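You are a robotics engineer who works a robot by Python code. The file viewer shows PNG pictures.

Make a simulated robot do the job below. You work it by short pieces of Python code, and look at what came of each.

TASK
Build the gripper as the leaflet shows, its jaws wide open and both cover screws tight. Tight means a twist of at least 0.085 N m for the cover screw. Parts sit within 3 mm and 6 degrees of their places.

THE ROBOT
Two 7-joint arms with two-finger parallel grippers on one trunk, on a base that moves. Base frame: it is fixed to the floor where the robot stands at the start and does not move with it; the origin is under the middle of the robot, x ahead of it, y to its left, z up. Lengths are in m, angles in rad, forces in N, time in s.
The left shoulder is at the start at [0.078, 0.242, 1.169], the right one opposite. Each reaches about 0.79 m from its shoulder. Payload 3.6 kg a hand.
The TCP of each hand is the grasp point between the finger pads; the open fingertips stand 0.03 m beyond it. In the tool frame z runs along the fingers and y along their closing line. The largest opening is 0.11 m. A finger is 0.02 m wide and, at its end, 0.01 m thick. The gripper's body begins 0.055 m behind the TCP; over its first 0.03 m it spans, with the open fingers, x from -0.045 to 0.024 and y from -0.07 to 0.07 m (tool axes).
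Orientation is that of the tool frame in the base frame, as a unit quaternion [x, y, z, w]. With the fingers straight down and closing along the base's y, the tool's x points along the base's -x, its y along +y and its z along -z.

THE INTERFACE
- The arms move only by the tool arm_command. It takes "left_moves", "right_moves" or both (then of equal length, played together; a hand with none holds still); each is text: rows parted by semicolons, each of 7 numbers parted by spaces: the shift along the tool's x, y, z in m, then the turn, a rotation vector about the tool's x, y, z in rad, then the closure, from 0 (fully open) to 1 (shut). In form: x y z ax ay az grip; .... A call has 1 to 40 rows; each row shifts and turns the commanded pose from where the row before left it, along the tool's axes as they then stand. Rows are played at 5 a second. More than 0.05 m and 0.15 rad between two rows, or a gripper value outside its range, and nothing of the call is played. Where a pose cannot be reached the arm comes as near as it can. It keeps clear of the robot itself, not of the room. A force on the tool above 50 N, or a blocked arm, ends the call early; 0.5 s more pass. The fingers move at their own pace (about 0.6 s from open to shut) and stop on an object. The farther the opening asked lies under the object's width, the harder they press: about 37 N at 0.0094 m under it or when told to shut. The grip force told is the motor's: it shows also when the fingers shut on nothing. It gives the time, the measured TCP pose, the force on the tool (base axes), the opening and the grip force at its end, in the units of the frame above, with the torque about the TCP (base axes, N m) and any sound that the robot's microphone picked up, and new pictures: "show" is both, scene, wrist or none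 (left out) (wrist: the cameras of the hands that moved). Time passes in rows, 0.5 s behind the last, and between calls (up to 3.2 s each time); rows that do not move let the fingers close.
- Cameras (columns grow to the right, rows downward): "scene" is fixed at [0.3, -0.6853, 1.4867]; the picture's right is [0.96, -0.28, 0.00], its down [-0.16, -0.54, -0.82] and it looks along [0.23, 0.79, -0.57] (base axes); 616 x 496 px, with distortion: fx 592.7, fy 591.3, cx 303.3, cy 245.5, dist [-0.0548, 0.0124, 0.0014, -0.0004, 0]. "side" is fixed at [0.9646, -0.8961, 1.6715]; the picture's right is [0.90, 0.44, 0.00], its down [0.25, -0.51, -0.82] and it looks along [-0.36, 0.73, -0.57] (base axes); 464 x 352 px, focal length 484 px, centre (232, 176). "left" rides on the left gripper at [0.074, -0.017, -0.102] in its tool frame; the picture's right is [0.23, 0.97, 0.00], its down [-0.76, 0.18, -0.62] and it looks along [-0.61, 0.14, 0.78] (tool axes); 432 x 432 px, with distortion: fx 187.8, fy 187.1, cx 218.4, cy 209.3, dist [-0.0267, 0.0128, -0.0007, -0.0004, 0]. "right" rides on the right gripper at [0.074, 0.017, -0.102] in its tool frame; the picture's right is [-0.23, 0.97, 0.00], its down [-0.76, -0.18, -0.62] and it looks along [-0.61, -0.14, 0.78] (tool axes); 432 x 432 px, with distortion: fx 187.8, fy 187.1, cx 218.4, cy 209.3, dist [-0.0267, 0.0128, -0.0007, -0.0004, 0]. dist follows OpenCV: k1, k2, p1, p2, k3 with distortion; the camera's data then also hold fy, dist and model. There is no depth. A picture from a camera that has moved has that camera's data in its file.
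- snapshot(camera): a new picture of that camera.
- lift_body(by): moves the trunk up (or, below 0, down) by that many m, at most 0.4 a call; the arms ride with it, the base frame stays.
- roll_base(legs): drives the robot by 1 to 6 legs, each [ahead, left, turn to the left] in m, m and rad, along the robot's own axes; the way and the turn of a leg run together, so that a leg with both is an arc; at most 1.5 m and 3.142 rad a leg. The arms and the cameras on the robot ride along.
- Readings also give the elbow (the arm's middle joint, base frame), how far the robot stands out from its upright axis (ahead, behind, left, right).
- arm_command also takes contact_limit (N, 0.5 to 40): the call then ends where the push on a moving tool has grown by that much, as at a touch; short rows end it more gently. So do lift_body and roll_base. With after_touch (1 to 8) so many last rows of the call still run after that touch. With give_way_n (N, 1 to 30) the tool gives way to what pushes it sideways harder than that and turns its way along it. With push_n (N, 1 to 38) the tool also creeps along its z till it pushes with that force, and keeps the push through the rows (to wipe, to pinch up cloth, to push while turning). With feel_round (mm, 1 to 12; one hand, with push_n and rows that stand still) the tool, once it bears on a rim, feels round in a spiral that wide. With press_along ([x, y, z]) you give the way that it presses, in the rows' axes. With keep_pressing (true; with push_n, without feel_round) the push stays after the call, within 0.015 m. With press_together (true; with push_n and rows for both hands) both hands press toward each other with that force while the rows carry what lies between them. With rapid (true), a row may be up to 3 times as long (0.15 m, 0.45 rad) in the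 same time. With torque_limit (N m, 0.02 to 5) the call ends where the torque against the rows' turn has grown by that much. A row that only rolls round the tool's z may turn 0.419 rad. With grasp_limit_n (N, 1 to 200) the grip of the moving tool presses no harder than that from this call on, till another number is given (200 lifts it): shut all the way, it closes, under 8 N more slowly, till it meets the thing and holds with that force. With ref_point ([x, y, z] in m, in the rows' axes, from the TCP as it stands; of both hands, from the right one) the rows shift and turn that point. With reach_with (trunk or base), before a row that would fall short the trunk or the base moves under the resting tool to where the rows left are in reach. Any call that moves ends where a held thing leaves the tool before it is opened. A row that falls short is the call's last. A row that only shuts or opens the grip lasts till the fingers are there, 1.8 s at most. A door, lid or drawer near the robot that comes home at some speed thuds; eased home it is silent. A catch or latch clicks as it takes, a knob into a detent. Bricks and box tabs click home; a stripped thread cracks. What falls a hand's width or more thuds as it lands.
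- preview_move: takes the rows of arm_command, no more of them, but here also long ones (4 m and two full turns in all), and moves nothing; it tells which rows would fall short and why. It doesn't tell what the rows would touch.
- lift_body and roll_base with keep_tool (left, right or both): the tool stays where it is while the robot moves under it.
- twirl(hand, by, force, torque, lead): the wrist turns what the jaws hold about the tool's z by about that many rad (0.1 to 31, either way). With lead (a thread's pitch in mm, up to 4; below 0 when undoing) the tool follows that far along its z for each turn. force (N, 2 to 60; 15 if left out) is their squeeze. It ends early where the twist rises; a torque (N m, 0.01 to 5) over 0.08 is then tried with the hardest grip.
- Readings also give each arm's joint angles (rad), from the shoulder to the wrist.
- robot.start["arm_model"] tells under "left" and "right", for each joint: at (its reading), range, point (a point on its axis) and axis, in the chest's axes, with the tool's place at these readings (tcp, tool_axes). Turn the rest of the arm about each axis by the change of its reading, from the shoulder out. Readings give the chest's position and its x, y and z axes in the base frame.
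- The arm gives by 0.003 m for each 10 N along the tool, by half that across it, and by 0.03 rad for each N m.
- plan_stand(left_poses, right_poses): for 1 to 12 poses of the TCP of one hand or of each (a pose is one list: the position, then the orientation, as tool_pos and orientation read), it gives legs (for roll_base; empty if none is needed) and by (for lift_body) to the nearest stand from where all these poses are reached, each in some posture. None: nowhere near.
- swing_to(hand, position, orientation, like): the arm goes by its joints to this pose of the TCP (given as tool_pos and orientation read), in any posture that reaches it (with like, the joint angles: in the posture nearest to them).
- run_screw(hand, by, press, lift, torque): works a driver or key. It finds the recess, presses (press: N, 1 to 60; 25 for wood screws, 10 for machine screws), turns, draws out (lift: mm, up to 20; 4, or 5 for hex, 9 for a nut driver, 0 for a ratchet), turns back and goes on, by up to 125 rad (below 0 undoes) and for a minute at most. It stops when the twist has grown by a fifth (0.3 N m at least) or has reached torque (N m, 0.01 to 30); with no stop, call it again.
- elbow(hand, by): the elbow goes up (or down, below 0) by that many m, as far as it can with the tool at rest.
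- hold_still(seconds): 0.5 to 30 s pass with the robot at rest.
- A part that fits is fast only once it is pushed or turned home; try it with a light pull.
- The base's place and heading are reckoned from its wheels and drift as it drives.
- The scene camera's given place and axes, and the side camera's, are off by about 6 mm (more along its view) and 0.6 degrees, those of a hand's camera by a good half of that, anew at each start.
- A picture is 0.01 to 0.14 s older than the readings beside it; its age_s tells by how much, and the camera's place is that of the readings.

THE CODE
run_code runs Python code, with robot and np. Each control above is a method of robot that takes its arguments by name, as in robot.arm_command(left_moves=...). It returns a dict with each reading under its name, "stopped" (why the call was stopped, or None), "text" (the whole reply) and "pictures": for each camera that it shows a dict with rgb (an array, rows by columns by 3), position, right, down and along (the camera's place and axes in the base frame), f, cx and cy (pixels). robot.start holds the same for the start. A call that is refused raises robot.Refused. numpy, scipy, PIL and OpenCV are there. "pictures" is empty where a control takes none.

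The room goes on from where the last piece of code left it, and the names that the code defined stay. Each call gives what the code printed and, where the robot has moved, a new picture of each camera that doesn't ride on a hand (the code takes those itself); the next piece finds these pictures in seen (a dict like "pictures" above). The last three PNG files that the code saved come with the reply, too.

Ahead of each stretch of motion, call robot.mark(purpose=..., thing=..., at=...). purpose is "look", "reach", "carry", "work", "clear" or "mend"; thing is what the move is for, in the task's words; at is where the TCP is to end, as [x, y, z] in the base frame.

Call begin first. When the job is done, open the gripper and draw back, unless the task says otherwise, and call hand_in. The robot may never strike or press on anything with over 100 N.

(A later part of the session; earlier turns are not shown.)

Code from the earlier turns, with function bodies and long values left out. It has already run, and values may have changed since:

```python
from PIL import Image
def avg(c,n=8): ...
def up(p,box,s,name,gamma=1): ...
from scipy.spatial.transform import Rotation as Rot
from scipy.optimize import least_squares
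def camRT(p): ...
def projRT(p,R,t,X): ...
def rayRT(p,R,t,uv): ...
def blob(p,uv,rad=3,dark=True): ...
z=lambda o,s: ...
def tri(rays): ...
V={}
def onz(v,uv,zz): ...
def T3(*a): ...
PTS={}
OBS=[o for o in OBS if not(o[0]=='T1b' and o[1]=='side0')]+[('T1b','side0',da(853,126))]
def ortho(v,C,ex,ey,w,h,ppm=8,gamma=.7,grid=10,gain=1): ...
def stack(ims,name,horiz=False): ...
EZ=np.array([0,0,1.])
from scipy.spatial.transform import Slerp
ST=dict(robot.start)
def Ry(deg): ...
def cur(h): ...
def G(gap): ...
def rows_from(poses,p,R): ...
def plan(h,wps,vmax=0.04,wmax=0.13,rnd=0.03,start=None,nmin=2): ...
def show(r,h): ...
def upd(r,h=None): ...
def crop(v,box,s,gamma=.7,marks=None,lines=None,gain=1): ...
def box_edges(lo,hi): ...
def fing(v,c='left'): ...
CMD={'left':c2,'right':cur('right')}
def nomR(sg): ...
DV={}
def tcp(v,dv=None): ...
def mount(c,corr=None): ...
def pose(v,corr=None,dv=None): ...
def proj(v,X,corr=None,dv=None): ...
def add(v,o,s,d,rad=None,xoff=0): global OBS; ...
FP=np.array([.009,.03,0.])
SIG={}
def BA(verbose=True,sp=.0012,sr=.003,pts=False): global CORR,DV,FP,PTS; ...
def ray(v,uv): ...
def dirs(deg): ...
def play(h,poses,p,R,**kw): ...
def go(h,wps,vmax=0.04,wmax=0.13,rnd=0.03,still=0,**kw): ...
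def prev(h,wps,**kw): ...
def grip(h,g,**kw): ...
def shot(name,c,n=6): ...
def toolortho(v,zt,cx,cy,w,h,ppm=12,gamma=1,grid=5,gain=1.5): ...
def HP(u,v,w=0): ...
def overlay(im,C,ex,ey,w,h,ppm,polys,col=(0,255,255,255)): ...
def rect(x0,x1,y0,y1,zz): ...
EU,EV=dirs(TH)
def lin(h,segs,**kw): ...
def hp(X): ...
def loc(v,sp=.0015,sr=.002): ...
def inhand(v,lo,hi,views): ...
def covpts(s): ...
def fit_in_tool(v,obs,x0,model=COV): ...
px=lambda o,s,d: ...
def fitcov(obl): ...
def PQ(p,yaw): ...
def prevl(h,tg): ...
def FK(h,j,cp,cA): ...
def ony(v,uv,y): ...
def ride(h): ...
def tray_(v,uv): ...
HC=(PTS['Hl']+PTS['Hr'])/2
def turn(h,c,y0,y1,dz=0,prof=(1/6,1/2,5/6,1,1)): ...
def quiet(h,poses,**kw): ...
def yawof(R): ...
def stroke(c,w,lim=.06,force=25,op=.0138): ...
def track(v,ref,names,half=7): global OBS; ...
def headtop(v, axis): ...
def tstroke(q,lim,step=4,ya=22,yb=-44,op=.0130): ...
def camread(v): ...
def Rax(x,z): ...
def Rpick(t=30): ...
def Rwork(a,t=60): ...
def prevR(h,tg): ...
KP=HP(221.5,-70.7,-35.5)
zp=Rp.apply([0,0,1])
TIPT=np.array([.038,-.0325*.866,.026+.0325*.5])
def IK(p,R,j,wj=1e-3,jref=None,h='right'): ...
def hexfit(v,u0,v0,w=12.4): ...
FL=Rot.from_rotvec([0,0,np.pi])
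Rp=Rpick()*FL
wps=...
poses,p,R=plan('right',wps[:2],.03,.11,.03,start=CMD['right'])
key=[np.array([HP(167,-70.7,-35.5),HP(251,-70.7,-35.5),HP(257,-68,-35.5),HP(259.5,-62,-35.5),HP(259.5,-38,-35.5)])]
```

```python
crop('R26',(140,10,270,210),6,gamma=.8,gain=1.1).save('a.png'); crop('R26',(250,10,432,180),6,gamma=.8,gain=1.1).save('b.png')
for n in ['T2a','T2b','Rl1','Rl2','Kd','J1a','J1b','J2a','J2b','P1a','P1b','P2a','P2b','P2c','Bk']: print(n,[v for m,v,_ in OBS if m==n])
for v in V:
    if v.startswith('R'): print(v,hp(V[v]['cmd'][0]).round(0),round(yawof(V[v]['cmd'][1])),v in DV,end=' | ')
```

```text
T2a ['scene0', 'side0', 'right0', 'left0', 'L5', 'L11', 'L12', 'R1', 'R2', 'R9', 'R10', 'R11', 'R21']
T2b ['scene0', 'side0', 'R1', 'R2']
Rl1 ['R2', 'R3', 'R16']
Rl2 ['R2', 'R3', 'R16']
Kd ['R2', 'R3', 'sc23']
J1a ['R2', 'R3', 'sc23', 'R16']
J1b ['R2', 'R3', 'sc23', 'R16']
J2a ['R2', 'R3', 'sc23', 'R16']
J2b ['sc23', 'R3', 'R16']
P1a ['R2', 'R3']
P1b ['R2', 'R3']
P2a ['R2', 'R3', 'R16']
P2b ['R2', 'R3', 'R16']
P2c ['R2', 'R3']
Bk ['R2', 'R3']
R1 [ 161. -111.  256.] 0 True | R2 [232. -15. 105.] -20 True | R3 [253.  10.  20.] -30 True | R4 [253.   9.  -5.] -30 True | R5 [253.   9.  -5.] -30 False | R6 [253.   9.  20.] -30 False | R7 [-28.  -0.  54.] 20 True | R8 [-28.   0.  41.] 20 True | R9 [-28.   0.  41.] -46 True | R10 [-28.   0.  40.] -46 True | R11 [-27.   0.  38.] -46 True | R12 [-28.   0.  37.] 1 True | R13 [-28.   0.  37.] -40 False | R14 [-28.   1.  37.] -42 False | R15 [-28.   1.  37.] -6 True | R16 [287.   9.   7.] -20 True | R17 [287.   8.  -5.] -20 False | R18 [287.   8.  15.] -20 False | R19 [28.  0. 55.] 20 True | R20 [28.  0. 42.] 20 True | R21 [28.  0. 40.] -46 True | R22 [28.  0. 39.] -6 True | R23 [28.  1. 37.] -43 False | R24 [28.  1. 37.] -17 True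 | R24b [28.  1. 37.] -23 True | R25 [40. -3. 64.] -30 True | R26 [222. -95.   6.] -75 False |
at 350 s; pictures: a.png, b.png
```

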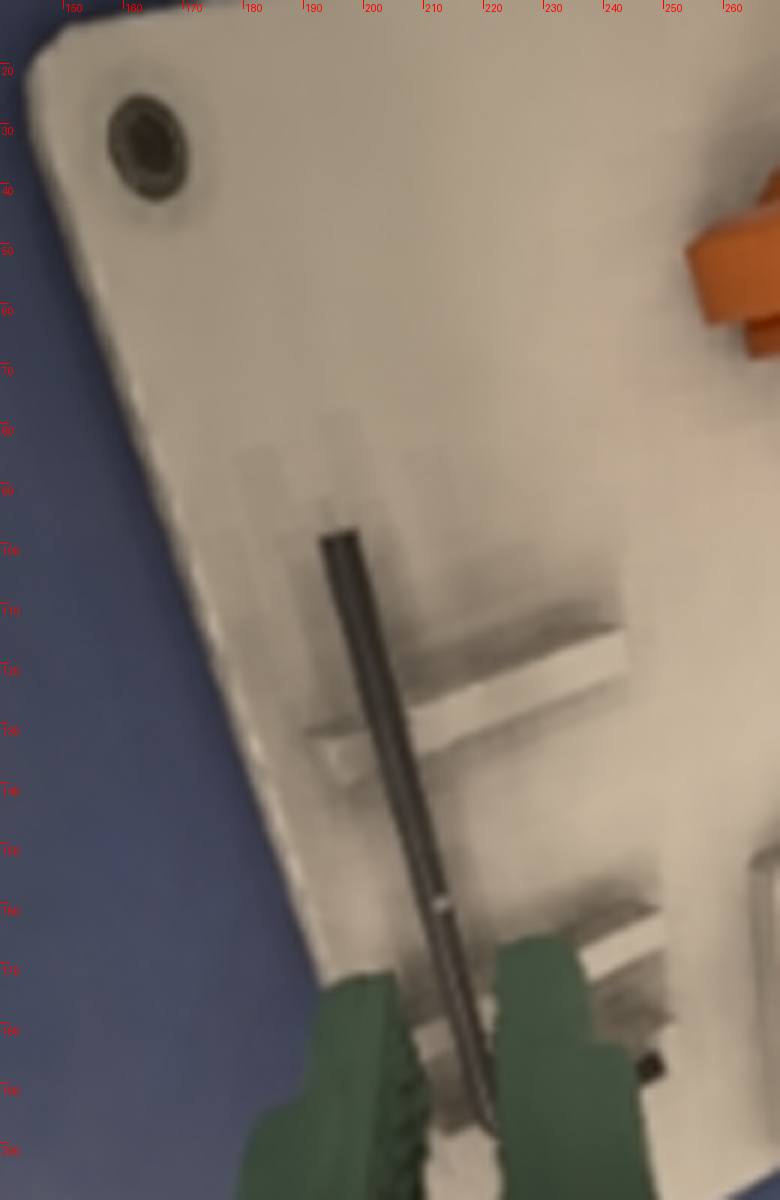

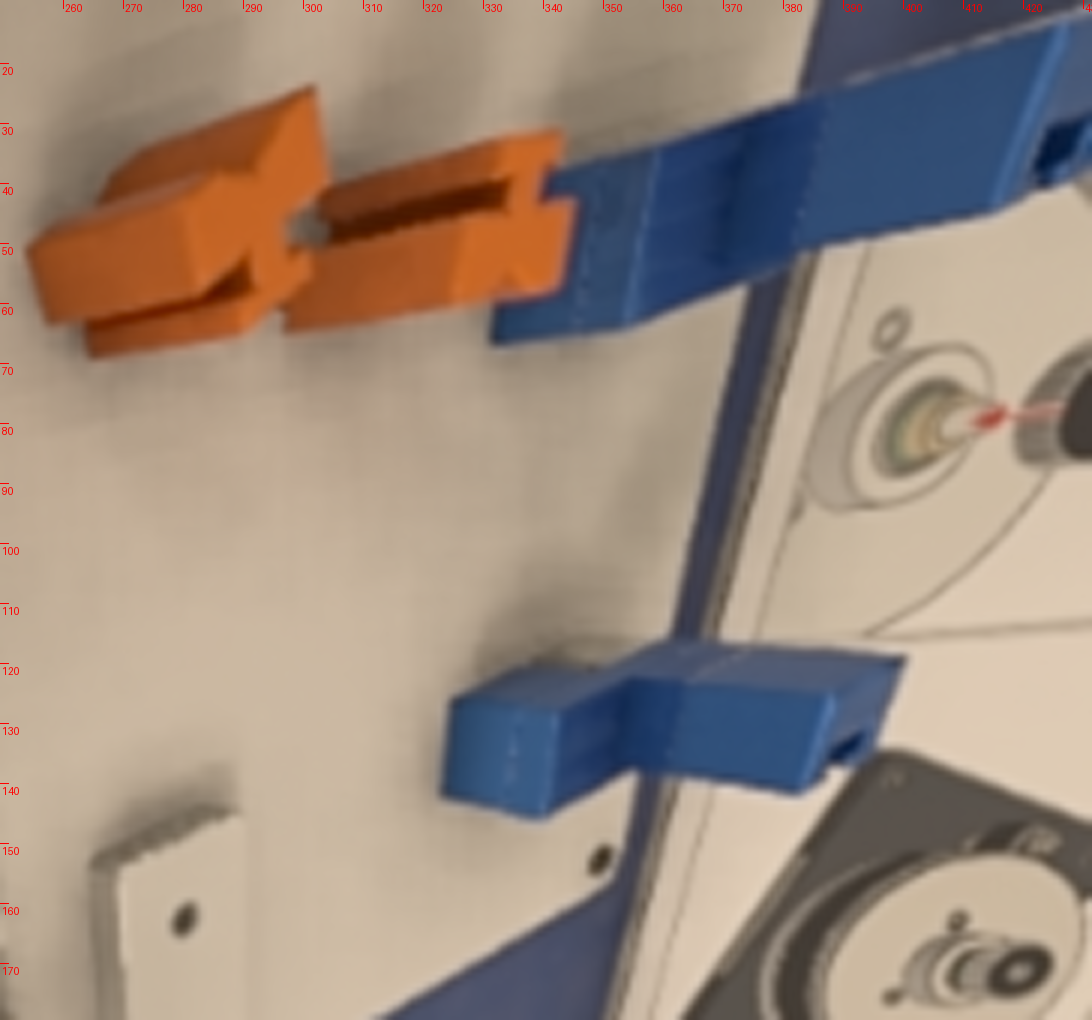

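```python
add('R26',(140,10),6,{'T2a':(148,147)},rad=9); add('R26',(250,10),6,{'T2b':(600,860)},rad=3)
add('R26',(250,10),6,{'J1a':(492,345),'J2a':(441,796),'J2b':(452,700),'P1a':(315,86),'P2a':(563,291),'P2b':(578,200),'P2c':(563,129)})
add('R26',(140,10),6,{'Kd':(442,903),'Ke':(338,534),'Kt':(662,1064)})
loc('R26',.002,.004)
ims=[];ORG={}
for v in ['R2','R3','R16','R25','sc30']:
    col=[]
    for n,X in (('Ke',HP(167,-70.7,-35.5)),('Kt',HP(259.5,-39,-35.5)),('Kd',PTS['Kd'])):
        c=proj(v,X)[0].round().astype(int); o=(max(c[0]-10,0),max(c[1]-10,0)); ORG[v,n]=o
        im=crop(v,(o[0],o[1],o[0]+20,o[1]+20),12,gamma=.8,gain=1.1) if o[0]<410 or v[0]=='s' else Image.new('RGB',(240,240))
        col.append(im)
    o=Image.new('RGB',(240,720)); [o.paste(im,(0,240*i)) for i,im in enumerate(col)]; ims.append(o)
stack(ims,'a.png',True); print(ORG)
```

```text
R26 dv [ 0.49 -1.03  2.53 -8.39  5.43  4.7 ] res [[0.2, 0.1], [-0.1, 0.1], [0.2, 0.2], [0.1, 0.5], [-0.2, -0.1], [0.1, -0.5], [-1.1, -0.3], [-0.7, -0.2], [0.3, -0.0], [-0.0, 0.4]] tcp(h) [222.62 -94.49   8.6 ]
{('R2', 'Ke'): (np.int64(211), np.int64(39)), ('R2', 'Kt'): (np.int64(181), np.int64(131)), ('R2', 'Kd'): (np.int64(182), np.int64(81)), ('R3', 'Ke'): (np.int64(159), 0), ('R3', 'Kt'): (np.int64(152), np.int64(133)), ('R3', 'Kd'): (np.int64(130), np.int64(49)), ('R16', 'Ke'): (np.int64(269), 0), ('R16', 'Kt'): (np.int64(182), np.int64(94)), ('R16', 'Kd'): (np.int64(184), 0), ('R25', 'Ke'): (np.int64(113), np.int64(190)), ('R25', 'Kt'): (np.int64(119), np.int64(237)), ('R25', 'Kd'): (np.int64(105), np.int64(212)), ('sc30', 'Ke'): (np.int64(351), np.int64(378)), ('sc30', 'Kt'): (np.int64(415), np.int64(415)), ('sc30', 'Kd'): (np.int64(373), np.int64(402))}
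at 350 s; pictures: a.png
```

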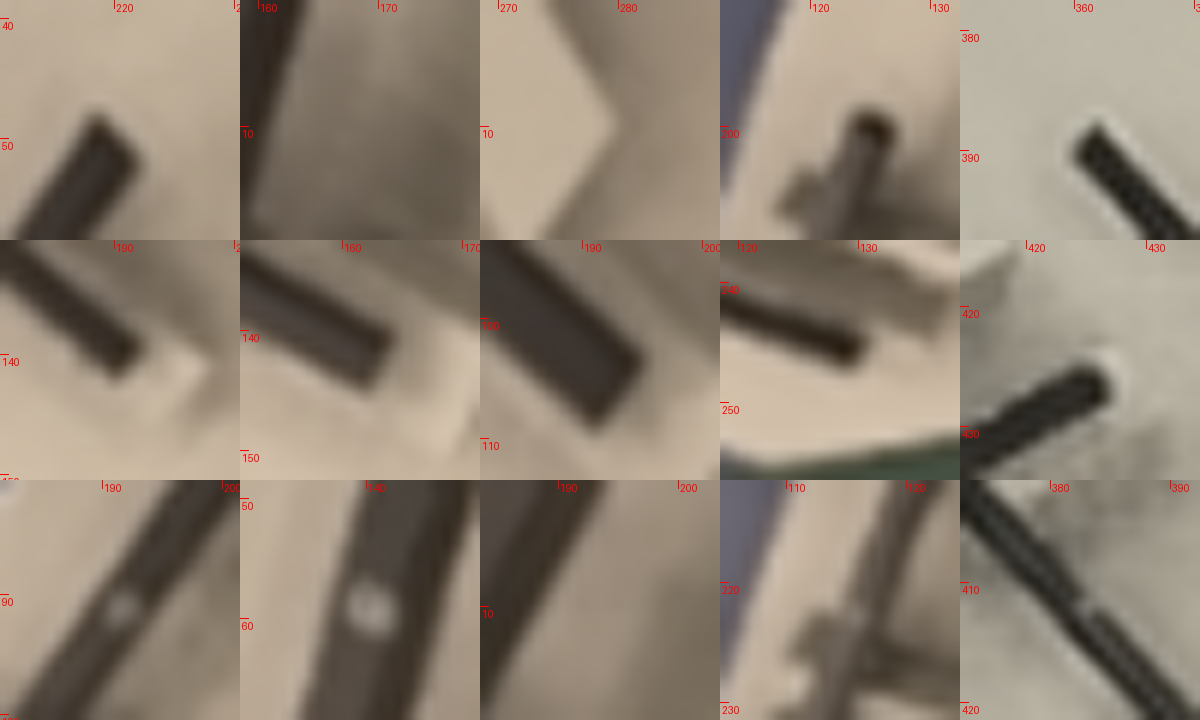

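```python
for v,n,xy in [('R2','Ke',(118,138)),('R25','Ke',(151,130)),('sc30','Ke',(127,140)),('R2','Kt',(128,120)),('R3','Kt',(141,120)),('R16','Kt',(140,152)),('R25','Kt',(137,110)),('sc30','Kt',(133,142)),('R25','Kd',(131,135)),('sc30','Kd',(128,128))]:
    add(v,ORG[v,n],12,{n:xy})
OBS=[o for o in OBS if not(o[1]=='R25' and o[0] not in('Ke','Kt','Kd'))]
print([n for n,v,_ in OBS if v=='R24'], SIG)
crop('R25',(110,0,340,200),5,gamma=.8,gain=1.2,marks=[proj('R25',PTS[n])[0] for n in('T2a','Bnr','Bfl','D1','D5','Hub')]).save('a.png')
```

```text
['Bnl', 'D1', 'Hub', 'Bnr'] {'L8': 1.7, 'R1': 2, 'R2': 1.5}
at 350 s; pictures: a.png
```

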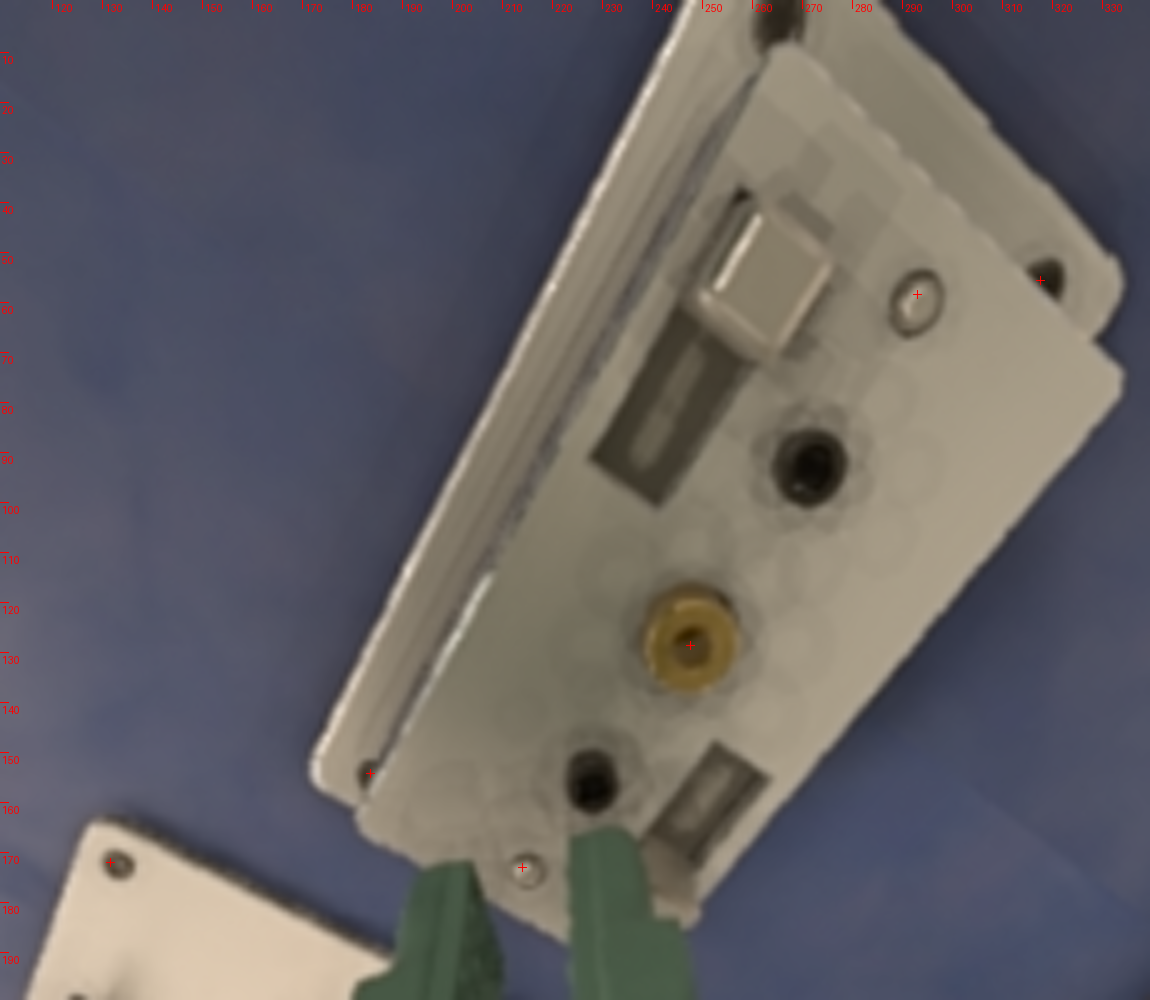

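```python
add('R25',(110,0),5,{'T2a':(117,864)},rad=4)
add('R25',(110,0),5,{'D1':(917,301),'D5':(527,871),'Hub':(692,647)})
SIG.update({'R24':2,'R25':2,'R26':2.5})
HC0=HC.copy()
BA(False); HC=(PTS['Hl']+PTS['Hr'])/2; print('HC shift',(HC-HC0)*1000)
for n in ['Ke','Kt','Kd','T2a','T2b','J1a','J1b','J2a','J2b','P1a','P2a','P2b','P2c','D1','D5','Hub']: print(n,hp(PTS[n]).round(1),[(v,(proj(v,PTS[n])[0]-uv).round(1).tolist()) for m,v,uv in OBS if m==n and np.abs(proj(v,PTS[n])[0]-uv).max()>.5])
for v in ['R24','R25','R26']: print(v,(DV[v]*1000).round(1)); camread(v)
p,R=tcp('R26')
for n in['Ke','Kt','Kd']: print(n,(R.inv().apply(PTS[n]-p)*1000).round(1))
print(FP)
```

```text
HC shift [ 0.0457  0.0426 -0.4095]
Ke [167.6 -70.8 -36.7] []
Kt [259.7 -38.4 -37.2] [('R26', [-0.8, -0.0]), ('R25', [0.4, 0.6])]
Kd [214.8 -71.1 -34.8] []
T2a [129.5 -75.2 -49.3] []
T2b [301.5 154.2 -49.1] []
J1a [181.3  89.8 -49.3] [('R16', [0.1, -0.5])]
J1b [159.7  89.9 -49.3] []
J2a [261.6  89.9 -49.3] []
J2b [240.4  89.2 -49.2] []
P1a [143.7  12.8 -19.9] []
P2a [171.9  61.8 -19.8] [('R3', [0.0, 0.6]), ('R26', [-0.5, -0.1])]
P2b [162.2  62.2 -19.7] []
P2c [154.6  58.2 -20. ] []
D1 [-50.5   0.6   6.6] []
D5 [49.9 -0.1  6.6] []
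Hub [-0.1  0.2 13.8] []
R24 [-0.1 -0.2  0.4  2.   0.5 11.6]
R24 read [-0.3 -0.6  1.5] [-1.1  6.2  6.9] cam [ 0.2 -0.9 -0.4] [-2.4  5.   5.9]
R25 [ 0.1 -0.8  0.4  0.2  2.1  2.9]
R25 read [ 0.6 -0.   1.5] [-0.9  4.4  1.6] cam [ 2.  -2.3  0.7] [-1.9  6.   2.4]
R26 [ 0.7 -1.6  2.4  0.4  7.5  7. ]
R26 read [ 0.8 -1.8  2.7] [1.1 7.1 4.6] cam [ 1.2 -2.   3. ] [-1.1  4.9  5.4]
Ke [55.4 -1.6 51.7]
Kt [-37.   25.9  67.6]
Kd [ 8.2 -1.1 49.6]
[0.0095 0.0297 0.001 ]
at 350 s; pictures: none, as the robot has not moved
```

```python
C=HP(220,-60,-39.4)
stack([ortho(v,C,EU,EV,120,70,8,gamma=.9,grid=10,gain=1.2) for v in('R26','R2')],'a.png')
stack([ortho(v,HP(245,-55,-37),EU,EV,50,50,12,gamma=.9,grid=5,gain=1.2) for v in('R16','R3')],'b.png',True)
```

```text
at 350 s; pictures: a.png, b.png
```

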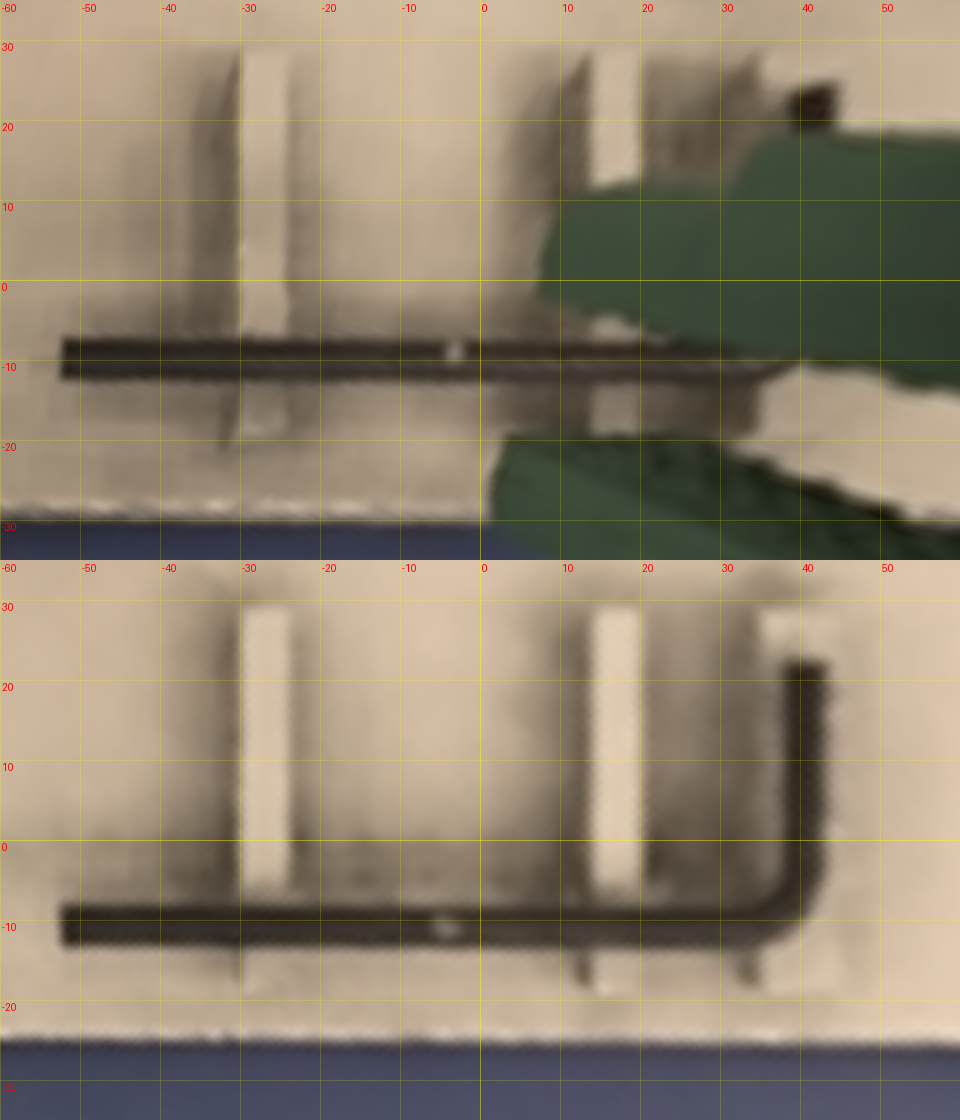

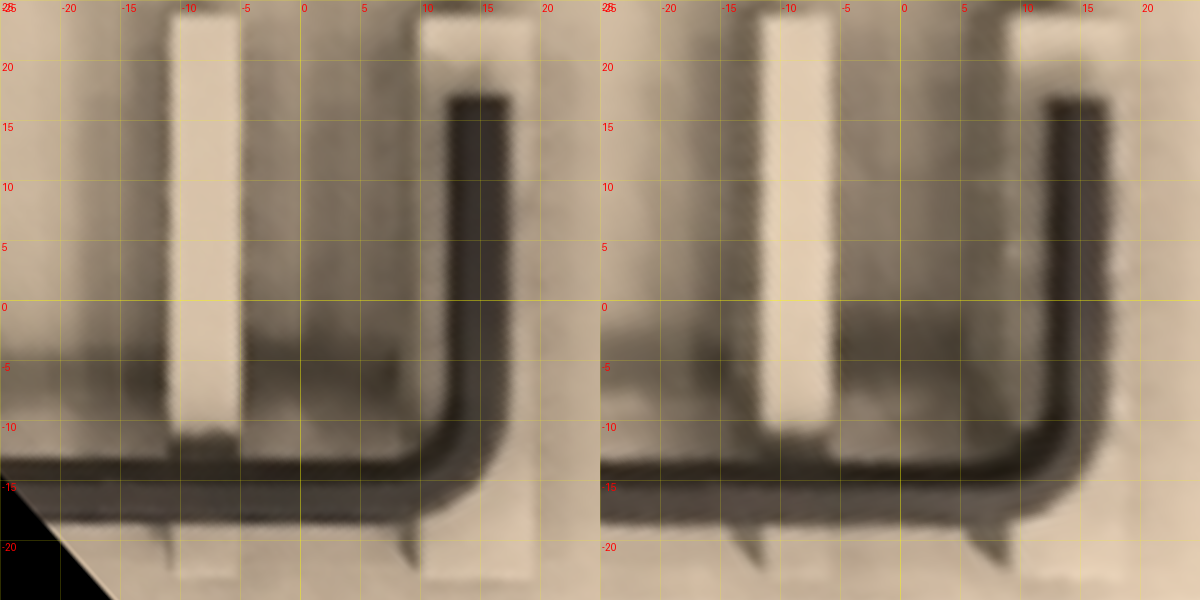

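```python
p,R=tcp('R26'); R=Rot.from_rotvec([.0005,.0068,.0055])*CMD['right'][1]; CMD['right']=(p,R)
KP=HP(221.3,-70.9,-37.0); yp=Rp.apply([0,1,0])
KT=KP-zp*.0254+yp*.0004
robot.mark(purpose='reach',thing='hex key',at=KT.tolist())
r=lin('right',[(KT-zp*.013,Rp,3,G(.0082)),(KT-zp*.003,None,3),(KT,None,3)],contact_limit=5)
shot('R27','right',12)
track('R27','R26',['T2a','T2b','J1a','J2a','J2b','P1a','P2a','Ke','Kd']); loc('R27',.001,.002)
p,R=tcp('R27')
for n in['Ke','Kt','Kd']: print(n,(R.inv().apply(PTS[n]-p)*1000).round(1))
crop('R27',(150,70,290,240),6,gamma=.8,gain=1.2).save('a.png')
```

```text
right t 351.9 pos [0.5313, -0.2417, 0.8996] yaw -75.19 zax [ 0.485   0.1239 -0.8657] F [0.5, -0.7, 0.0] T [0.0, 0.01, 0.03] gap 0.0093 gf 0.1 stopped: None
    ["right joints allow a turn about the tool's z of: [3.84, -2.793]"]
   read-cmd [-0.5  0.3 -0.3]
R27 dv [ 0.1   0.69 -0.45 -1.6   0.63  0.06] res [[-0.1, 0.4], [0.0, 0.1], [-0.1, -0.2], [-0.0, 0.4], [0.0, 0.1], [0.6, -0.3], [-0.8, 0.1], [-0.1, -0.1], [0.5, -0.2]] tcp(h) [220.66 -82.97 -15.25]
Ke [53.1 -0.1 24.6]
Kt [-39.1  27.7  41.3]
Kd [ 5.9  0.6 22.9]
at 352 s; pictures: scene, side, a.png
```

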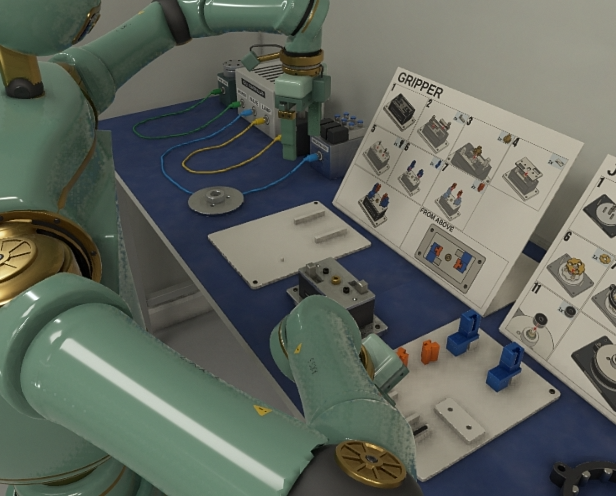

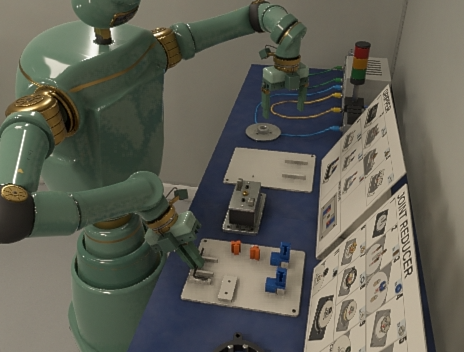

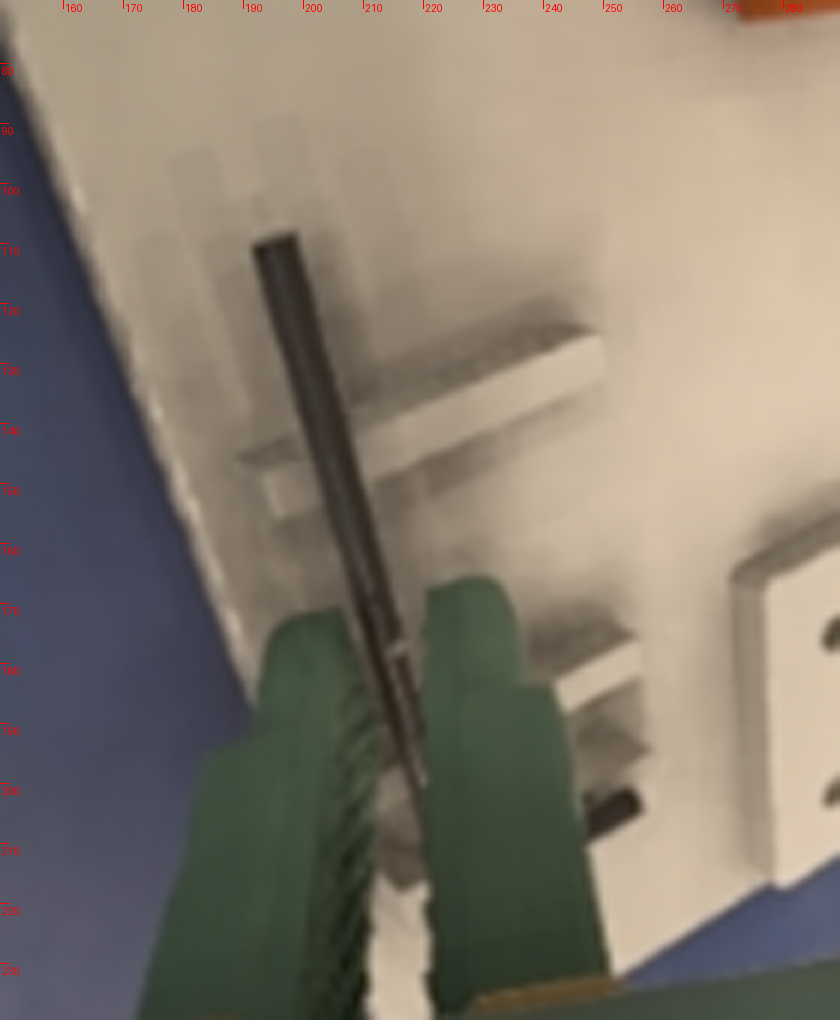

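```python
r=grip('right',1.0)
shot('R28','right',12)
DV['R28']=DV['R27'].copy()
a=crop('R28',(150,70,290,240),5,gamma=.8,gain=1.2); b=crop('R27',(150,70,290,240),5,gamma=.8,gain=1.2); stack([b,a],'a.png',True)
```

```text
right t 352.5 pos [0.5308, -0.2416, 0.8995] yaw -75.19 zax [ 0.485   0.1239 -0.8657] F [-0.1, -0.7, 0.1] T [-0.03, 0.0, 0.02] gap 0.0044 gf 36.9 stopped: None
    ["right joints allow a turn about the tool's z of: [3.84, -2.793]"]
   read-cmd [-1.   0.4 -0.4]
at 353 s; pictures: scene, side, a.png
```

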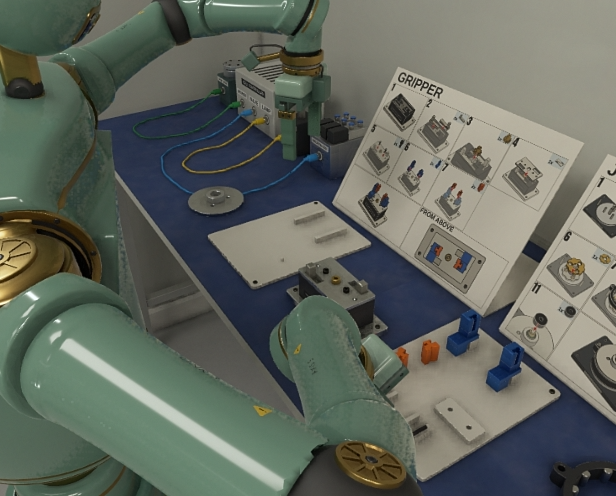

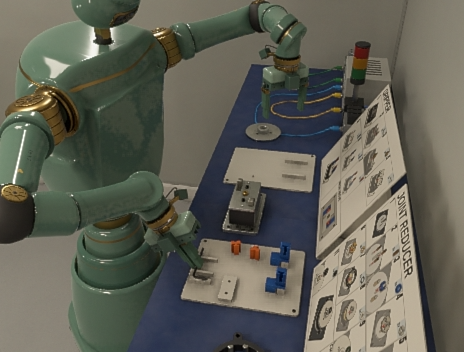

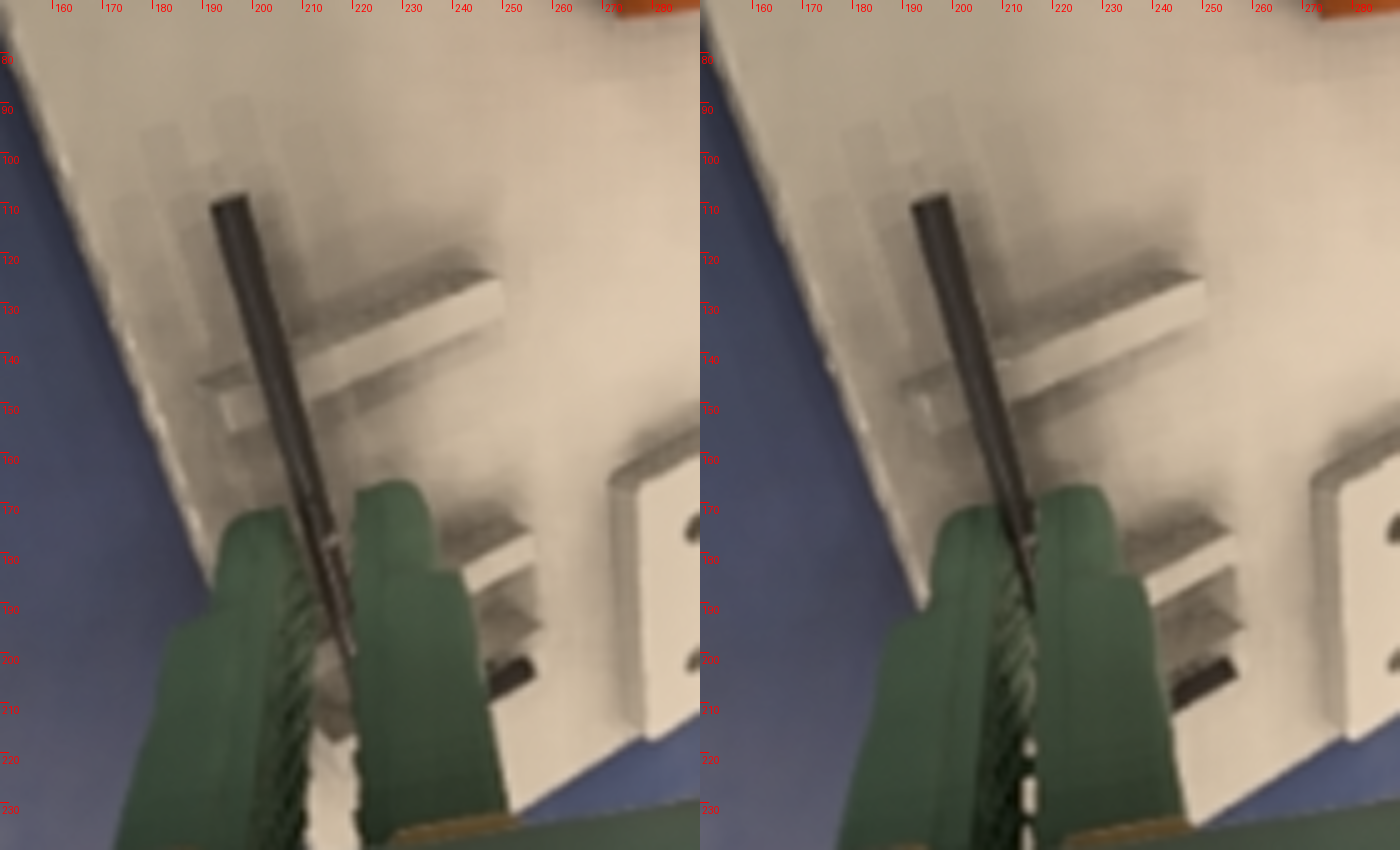

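```python
for a,b in [((485,315),(317,258)),((583,143),(406,173)),((398,67),(389,85)),((331,203),(321,160)),((499,329),(313,262))]:
    X,e=T3(('sc30',a),('sd30',b)); print(hp(X).round(0),e)
TK=np.array([-.0391,.0277,.0413])
def Wp(u,v,w,a):
    S=Rwork(a)*FL; return HP(u,v,w)-S.apply(TK),S
for a in(115,75,35):
    p,S=Wp(27.9,0,9,a); print(a,'cam',hp(p+S.apply([.1,.017,-.11])).round(),'wrist',hp(p+S.apply([0,0,-.2])).round(),'low corner',hp(p+S.apply([-.045,.07,-.055])).round(),hp(p+S.apply([.024,.07,-.055])).round())
pw,Sw=Wp(27.9,.1,22,112)
mid=Slerp([0,1],Rot.concatenate([Rp,Sw]))
print(np.degrees((Rp.inv()*Sw).magnitude()),hp(pw))
wps=[(KT+EZ*.03-zp*.005,Rp,1.),(HP(170,-30,85),mid(.45),1.),(pw+EZ*.035+EU*.015,Sw,1.),(pw+EZ*.008,Sw,1.)]
poses,p,R=plan('right',wps,.035,.12,.03,start=CMD['right'])
for q,S,_ in poses: print(hp(q).round(),'tip',hp(q+S.apply(TK)).round(),'free',hp(q+S.apply([.053,0,.025])).round(),'low',min(hp(q+S.apply([x,y,-.055]))[2] for x in(-.045,.024) for y in(-.07,.07)).round())
prev('right',wps,vmax=.035,wmax=.12,rnd=.03)
```

```text
[138. 195. -51.] [0.1, 0.1]
[131. 346. 205.] [1.0, 1.0]
[-291.  342.  204.] [1.5, 1.5]
[-286.  186.  -53.] [0.3, 0.3]
[173. 184. -40.] [6.7, 6.7]
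115 cam [ 83. 179.  94.] wrist [188. 118. 154.] low corner [125.  39.  21.] [ 96. 101.  21.]
75 cam [185. 102.  94.] wrist [226. -13. 154.] low corner [127. -33.  21.] [145.  34.  21.]
35 cam [214. -23.  94.] wrist [ 172. -137.  154.] low corner [ 83. -89.  21.] [140. -49.  21.]
108.22182173608046 [33.5738 44.5631 66.6389]
[221. -84.  -6.] tip [260. -39. -28.] free [168. -71. -28.] low 6.0
[220. -84.  16.] tip [260. -40.  -6.] free [167. -72.  -5.] low 29.0
[214. -78.  29.] tip [254. -38.   1.] free [161. -64.   9.] low 46.0
[207. -70.  38.] tip [248. -35.   4.] free [154. -55.  20.] low 61.0
[200. -63.  47.] tip [240. -33.   8.] free [146. -46.  30.] low 75.0
[193. -55.  56.] tip [233. -31.  13.] free [139. -36.  41.] low 90.0
[186. -47.  65.] tip [224. -29.  18.] free [133. -27.  52.] low 105.0
[179. -40.  74.] tip [215. -28.  23.] free [126. -17.  62.] low 114.0
[171. -32.  82.] tip [205. -26.  29.] free [119.  -7.  71.] low 113.0
[160. -24.  86.] tip [190. -25.  31.] free [108.   3.  76.] low 110.0
[146. -15.  88.] tip [173. -23.  32.] free [96. 13. 79.] low 103.0
[132.  -7.  90.] tip [156. -20.  33.] free [83. 24. 81.] low 97.0
[119.   2.  92.] tip [138. -18.  35.] free [71. 34. 83.] low 91.0
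[105.  10.  94.] tip [120. -15.  38.] free [58. 45. 85.] low 85.0
[91. 18. 96.] tip [101. -12.  42.] free [46. 55. 86.] low 80.0
[77. 27. 98.] tip [82. -9. 46.] free [34. 65. 87.] low 76.0
[ 64.  35. 100.] tip [64. -5. 51.] free [22. 75. 88.] low 72.0
[50. 43. 99.] tip [45. -1. 54.] free [ 9. 84. 87.] low 67.0
[38. 45. 82.] tip [32.  0. 38.] free [-2. 86. 70.] low 49.0
[34. 45. 75.] tip [28.  0. 30.] free [-6. 86. 62.] low 42.0
20 every row is in reach
at 353 s; pictures: scene, side
```

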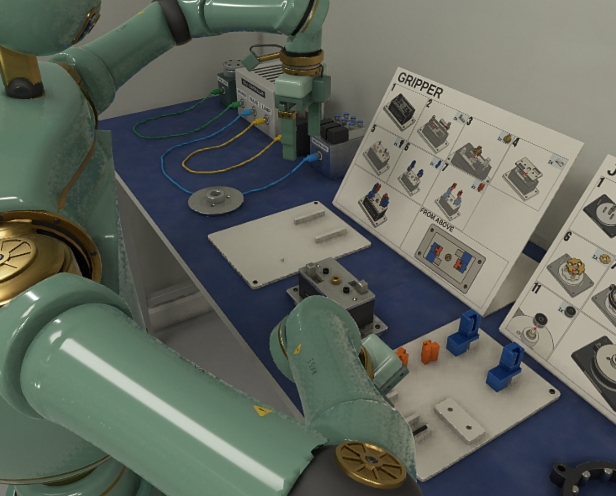

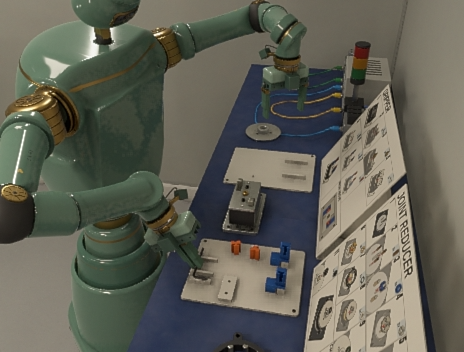

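```python
robot.mark(purpose='carry',thing='hex key',at=Wp(27.9,.1,12,112)[0].tolist())
poses=[(KT+EZ*.003,Rp,1.)]+poses
for w in (25,22,20.5,20.4): poses.append((Wp(27.9,.1,w,112)[0],Sw,1.))
r=play('right',poses,*CMD['right'])
print(ST['right_joint angles'],ST['right_elbow'])
shot('R29','right',20); shot('sc32','scene',10); shot('sd32','side',10)
p,R=CMD['right']
crop('R29',(120,80,380,330),4,gamma=.8,gain=1.2,marks=[proj('R29',X)[0] for X in [PTS[n] for n in('Bnl','Bfl','Bfr','Bnr','D1','D5','Hub','T2a','T1a')]+[p+R.apply(TK),HP(27.9,.1,12.4)]]).save('a.png')
crop('R29',(0,0,432,432),2.3,gamma=.8,gain=1.1).save('b.png')
```

```text
right t 357.8 pos [0.6074, -0.0253, 0.9787] yaw -143.07 zax [-0.5178  0.6893 -0.5067] F [-0.1, 1.5, 0.3] T [-0.03, -0.01, 0.0] gap 0.0044 gf 37.2 stopped: None
    ["right joints allow a turn about the tool's z of: [4.014, -2.443]"]
   read-cmd [ 0.7  2.3 -1.1]
[1.567, 0.326, -1.613, 1.129, -1.094, 1.611, -0.527] [0.4859, -0.3418, 1.1202]
at 358 s; pictures: scene, side, a.png, b.png
```

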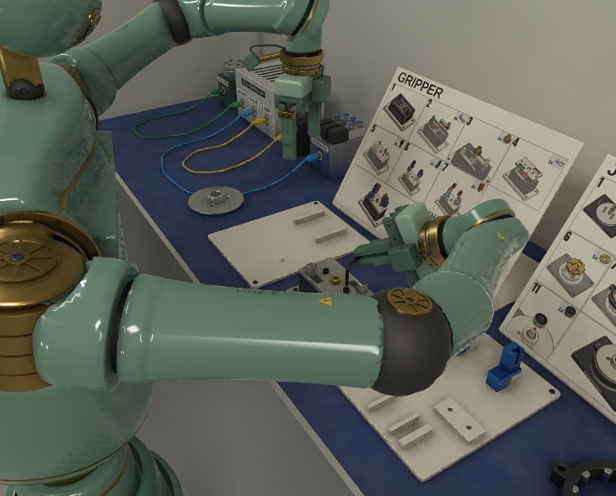

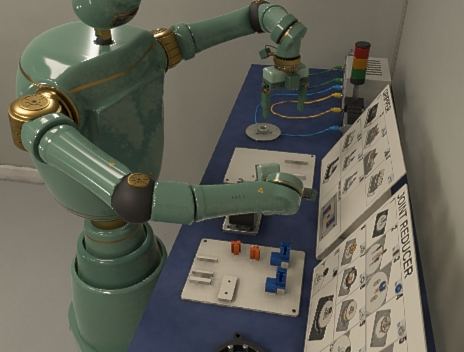

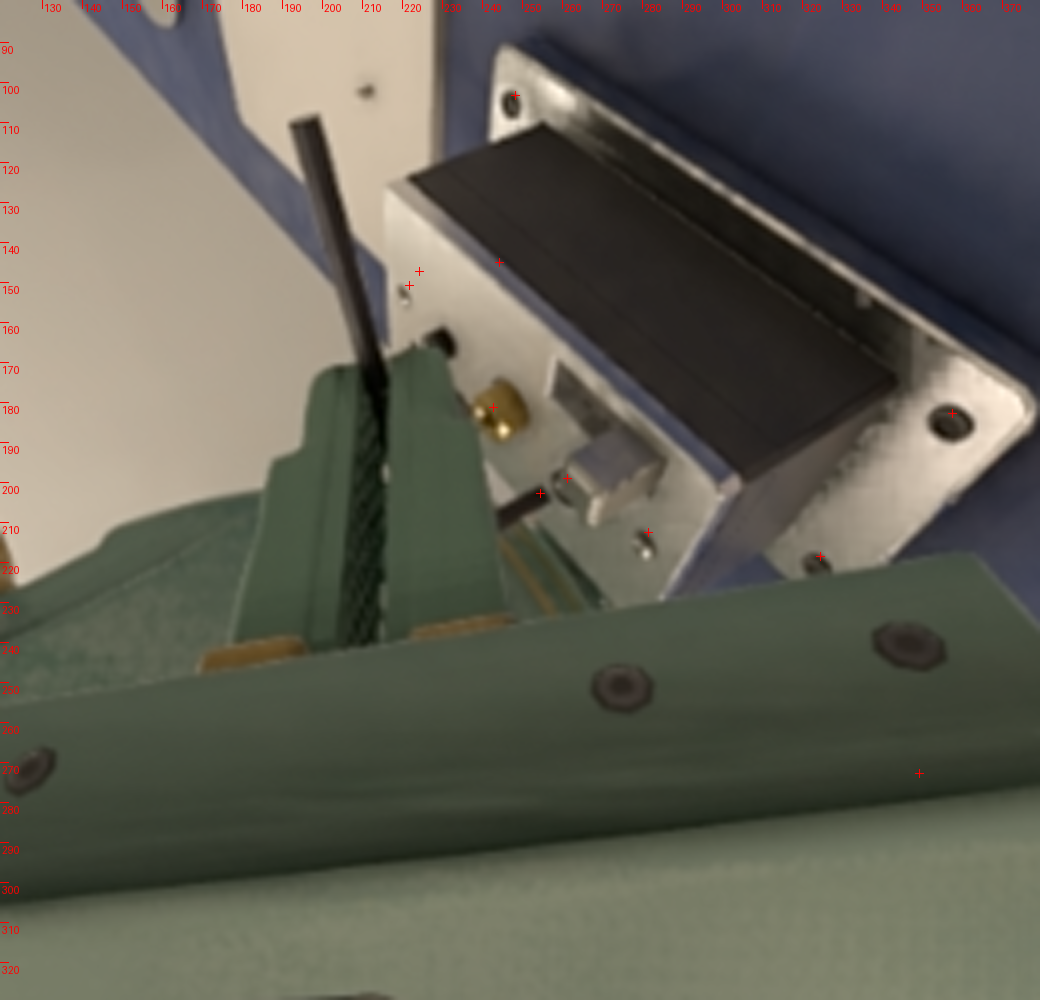

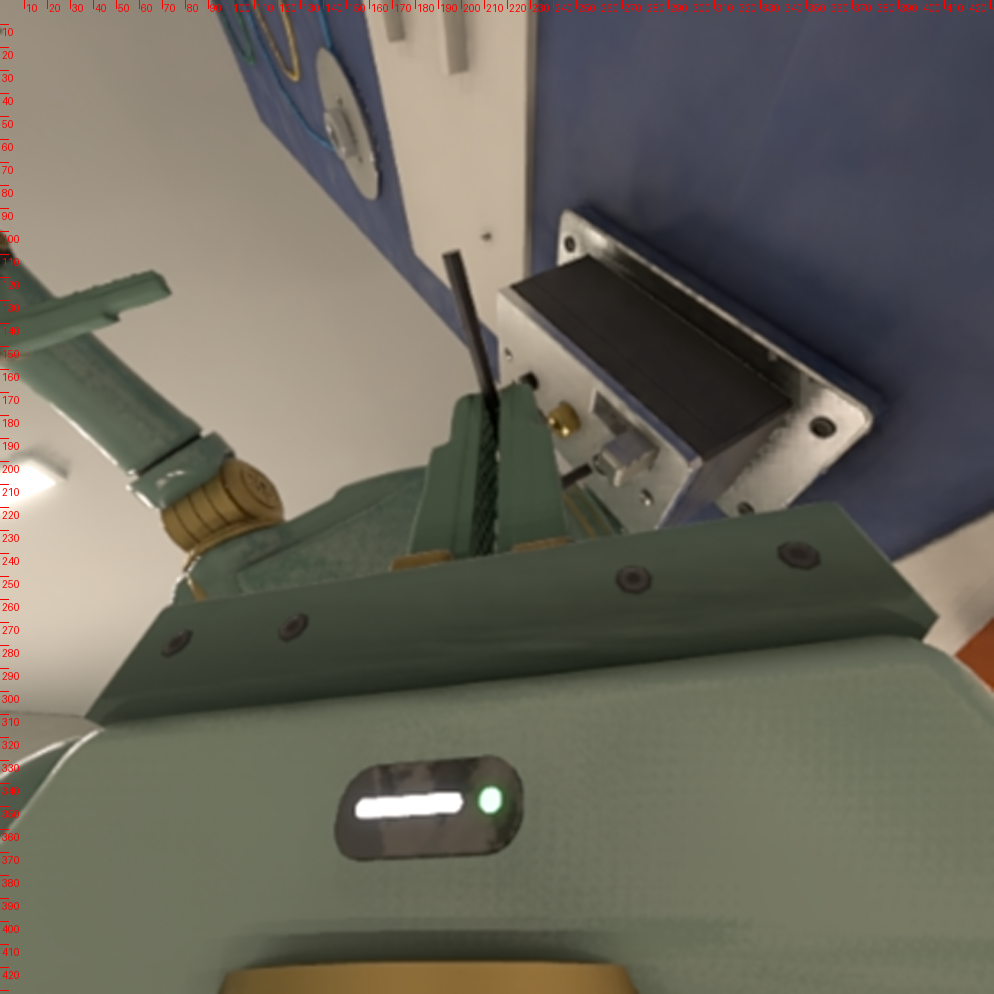

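```python
crop('R29',(210,140,300,230),11,gamma=.8,gain=1.2).save('a.png')
crop('sc32',(300,240,385,305),12,gamma=.8,gain=1.2,marks=[proj('sc32',X)[0] for X in [PTS[n] for n in('D1','D5','Hub')]+[p+R.apply(TK),HP(27.9,.1,12.4)]]).save('b.png')
```

```text
at 358 s; pictures: a.png, b.png
```

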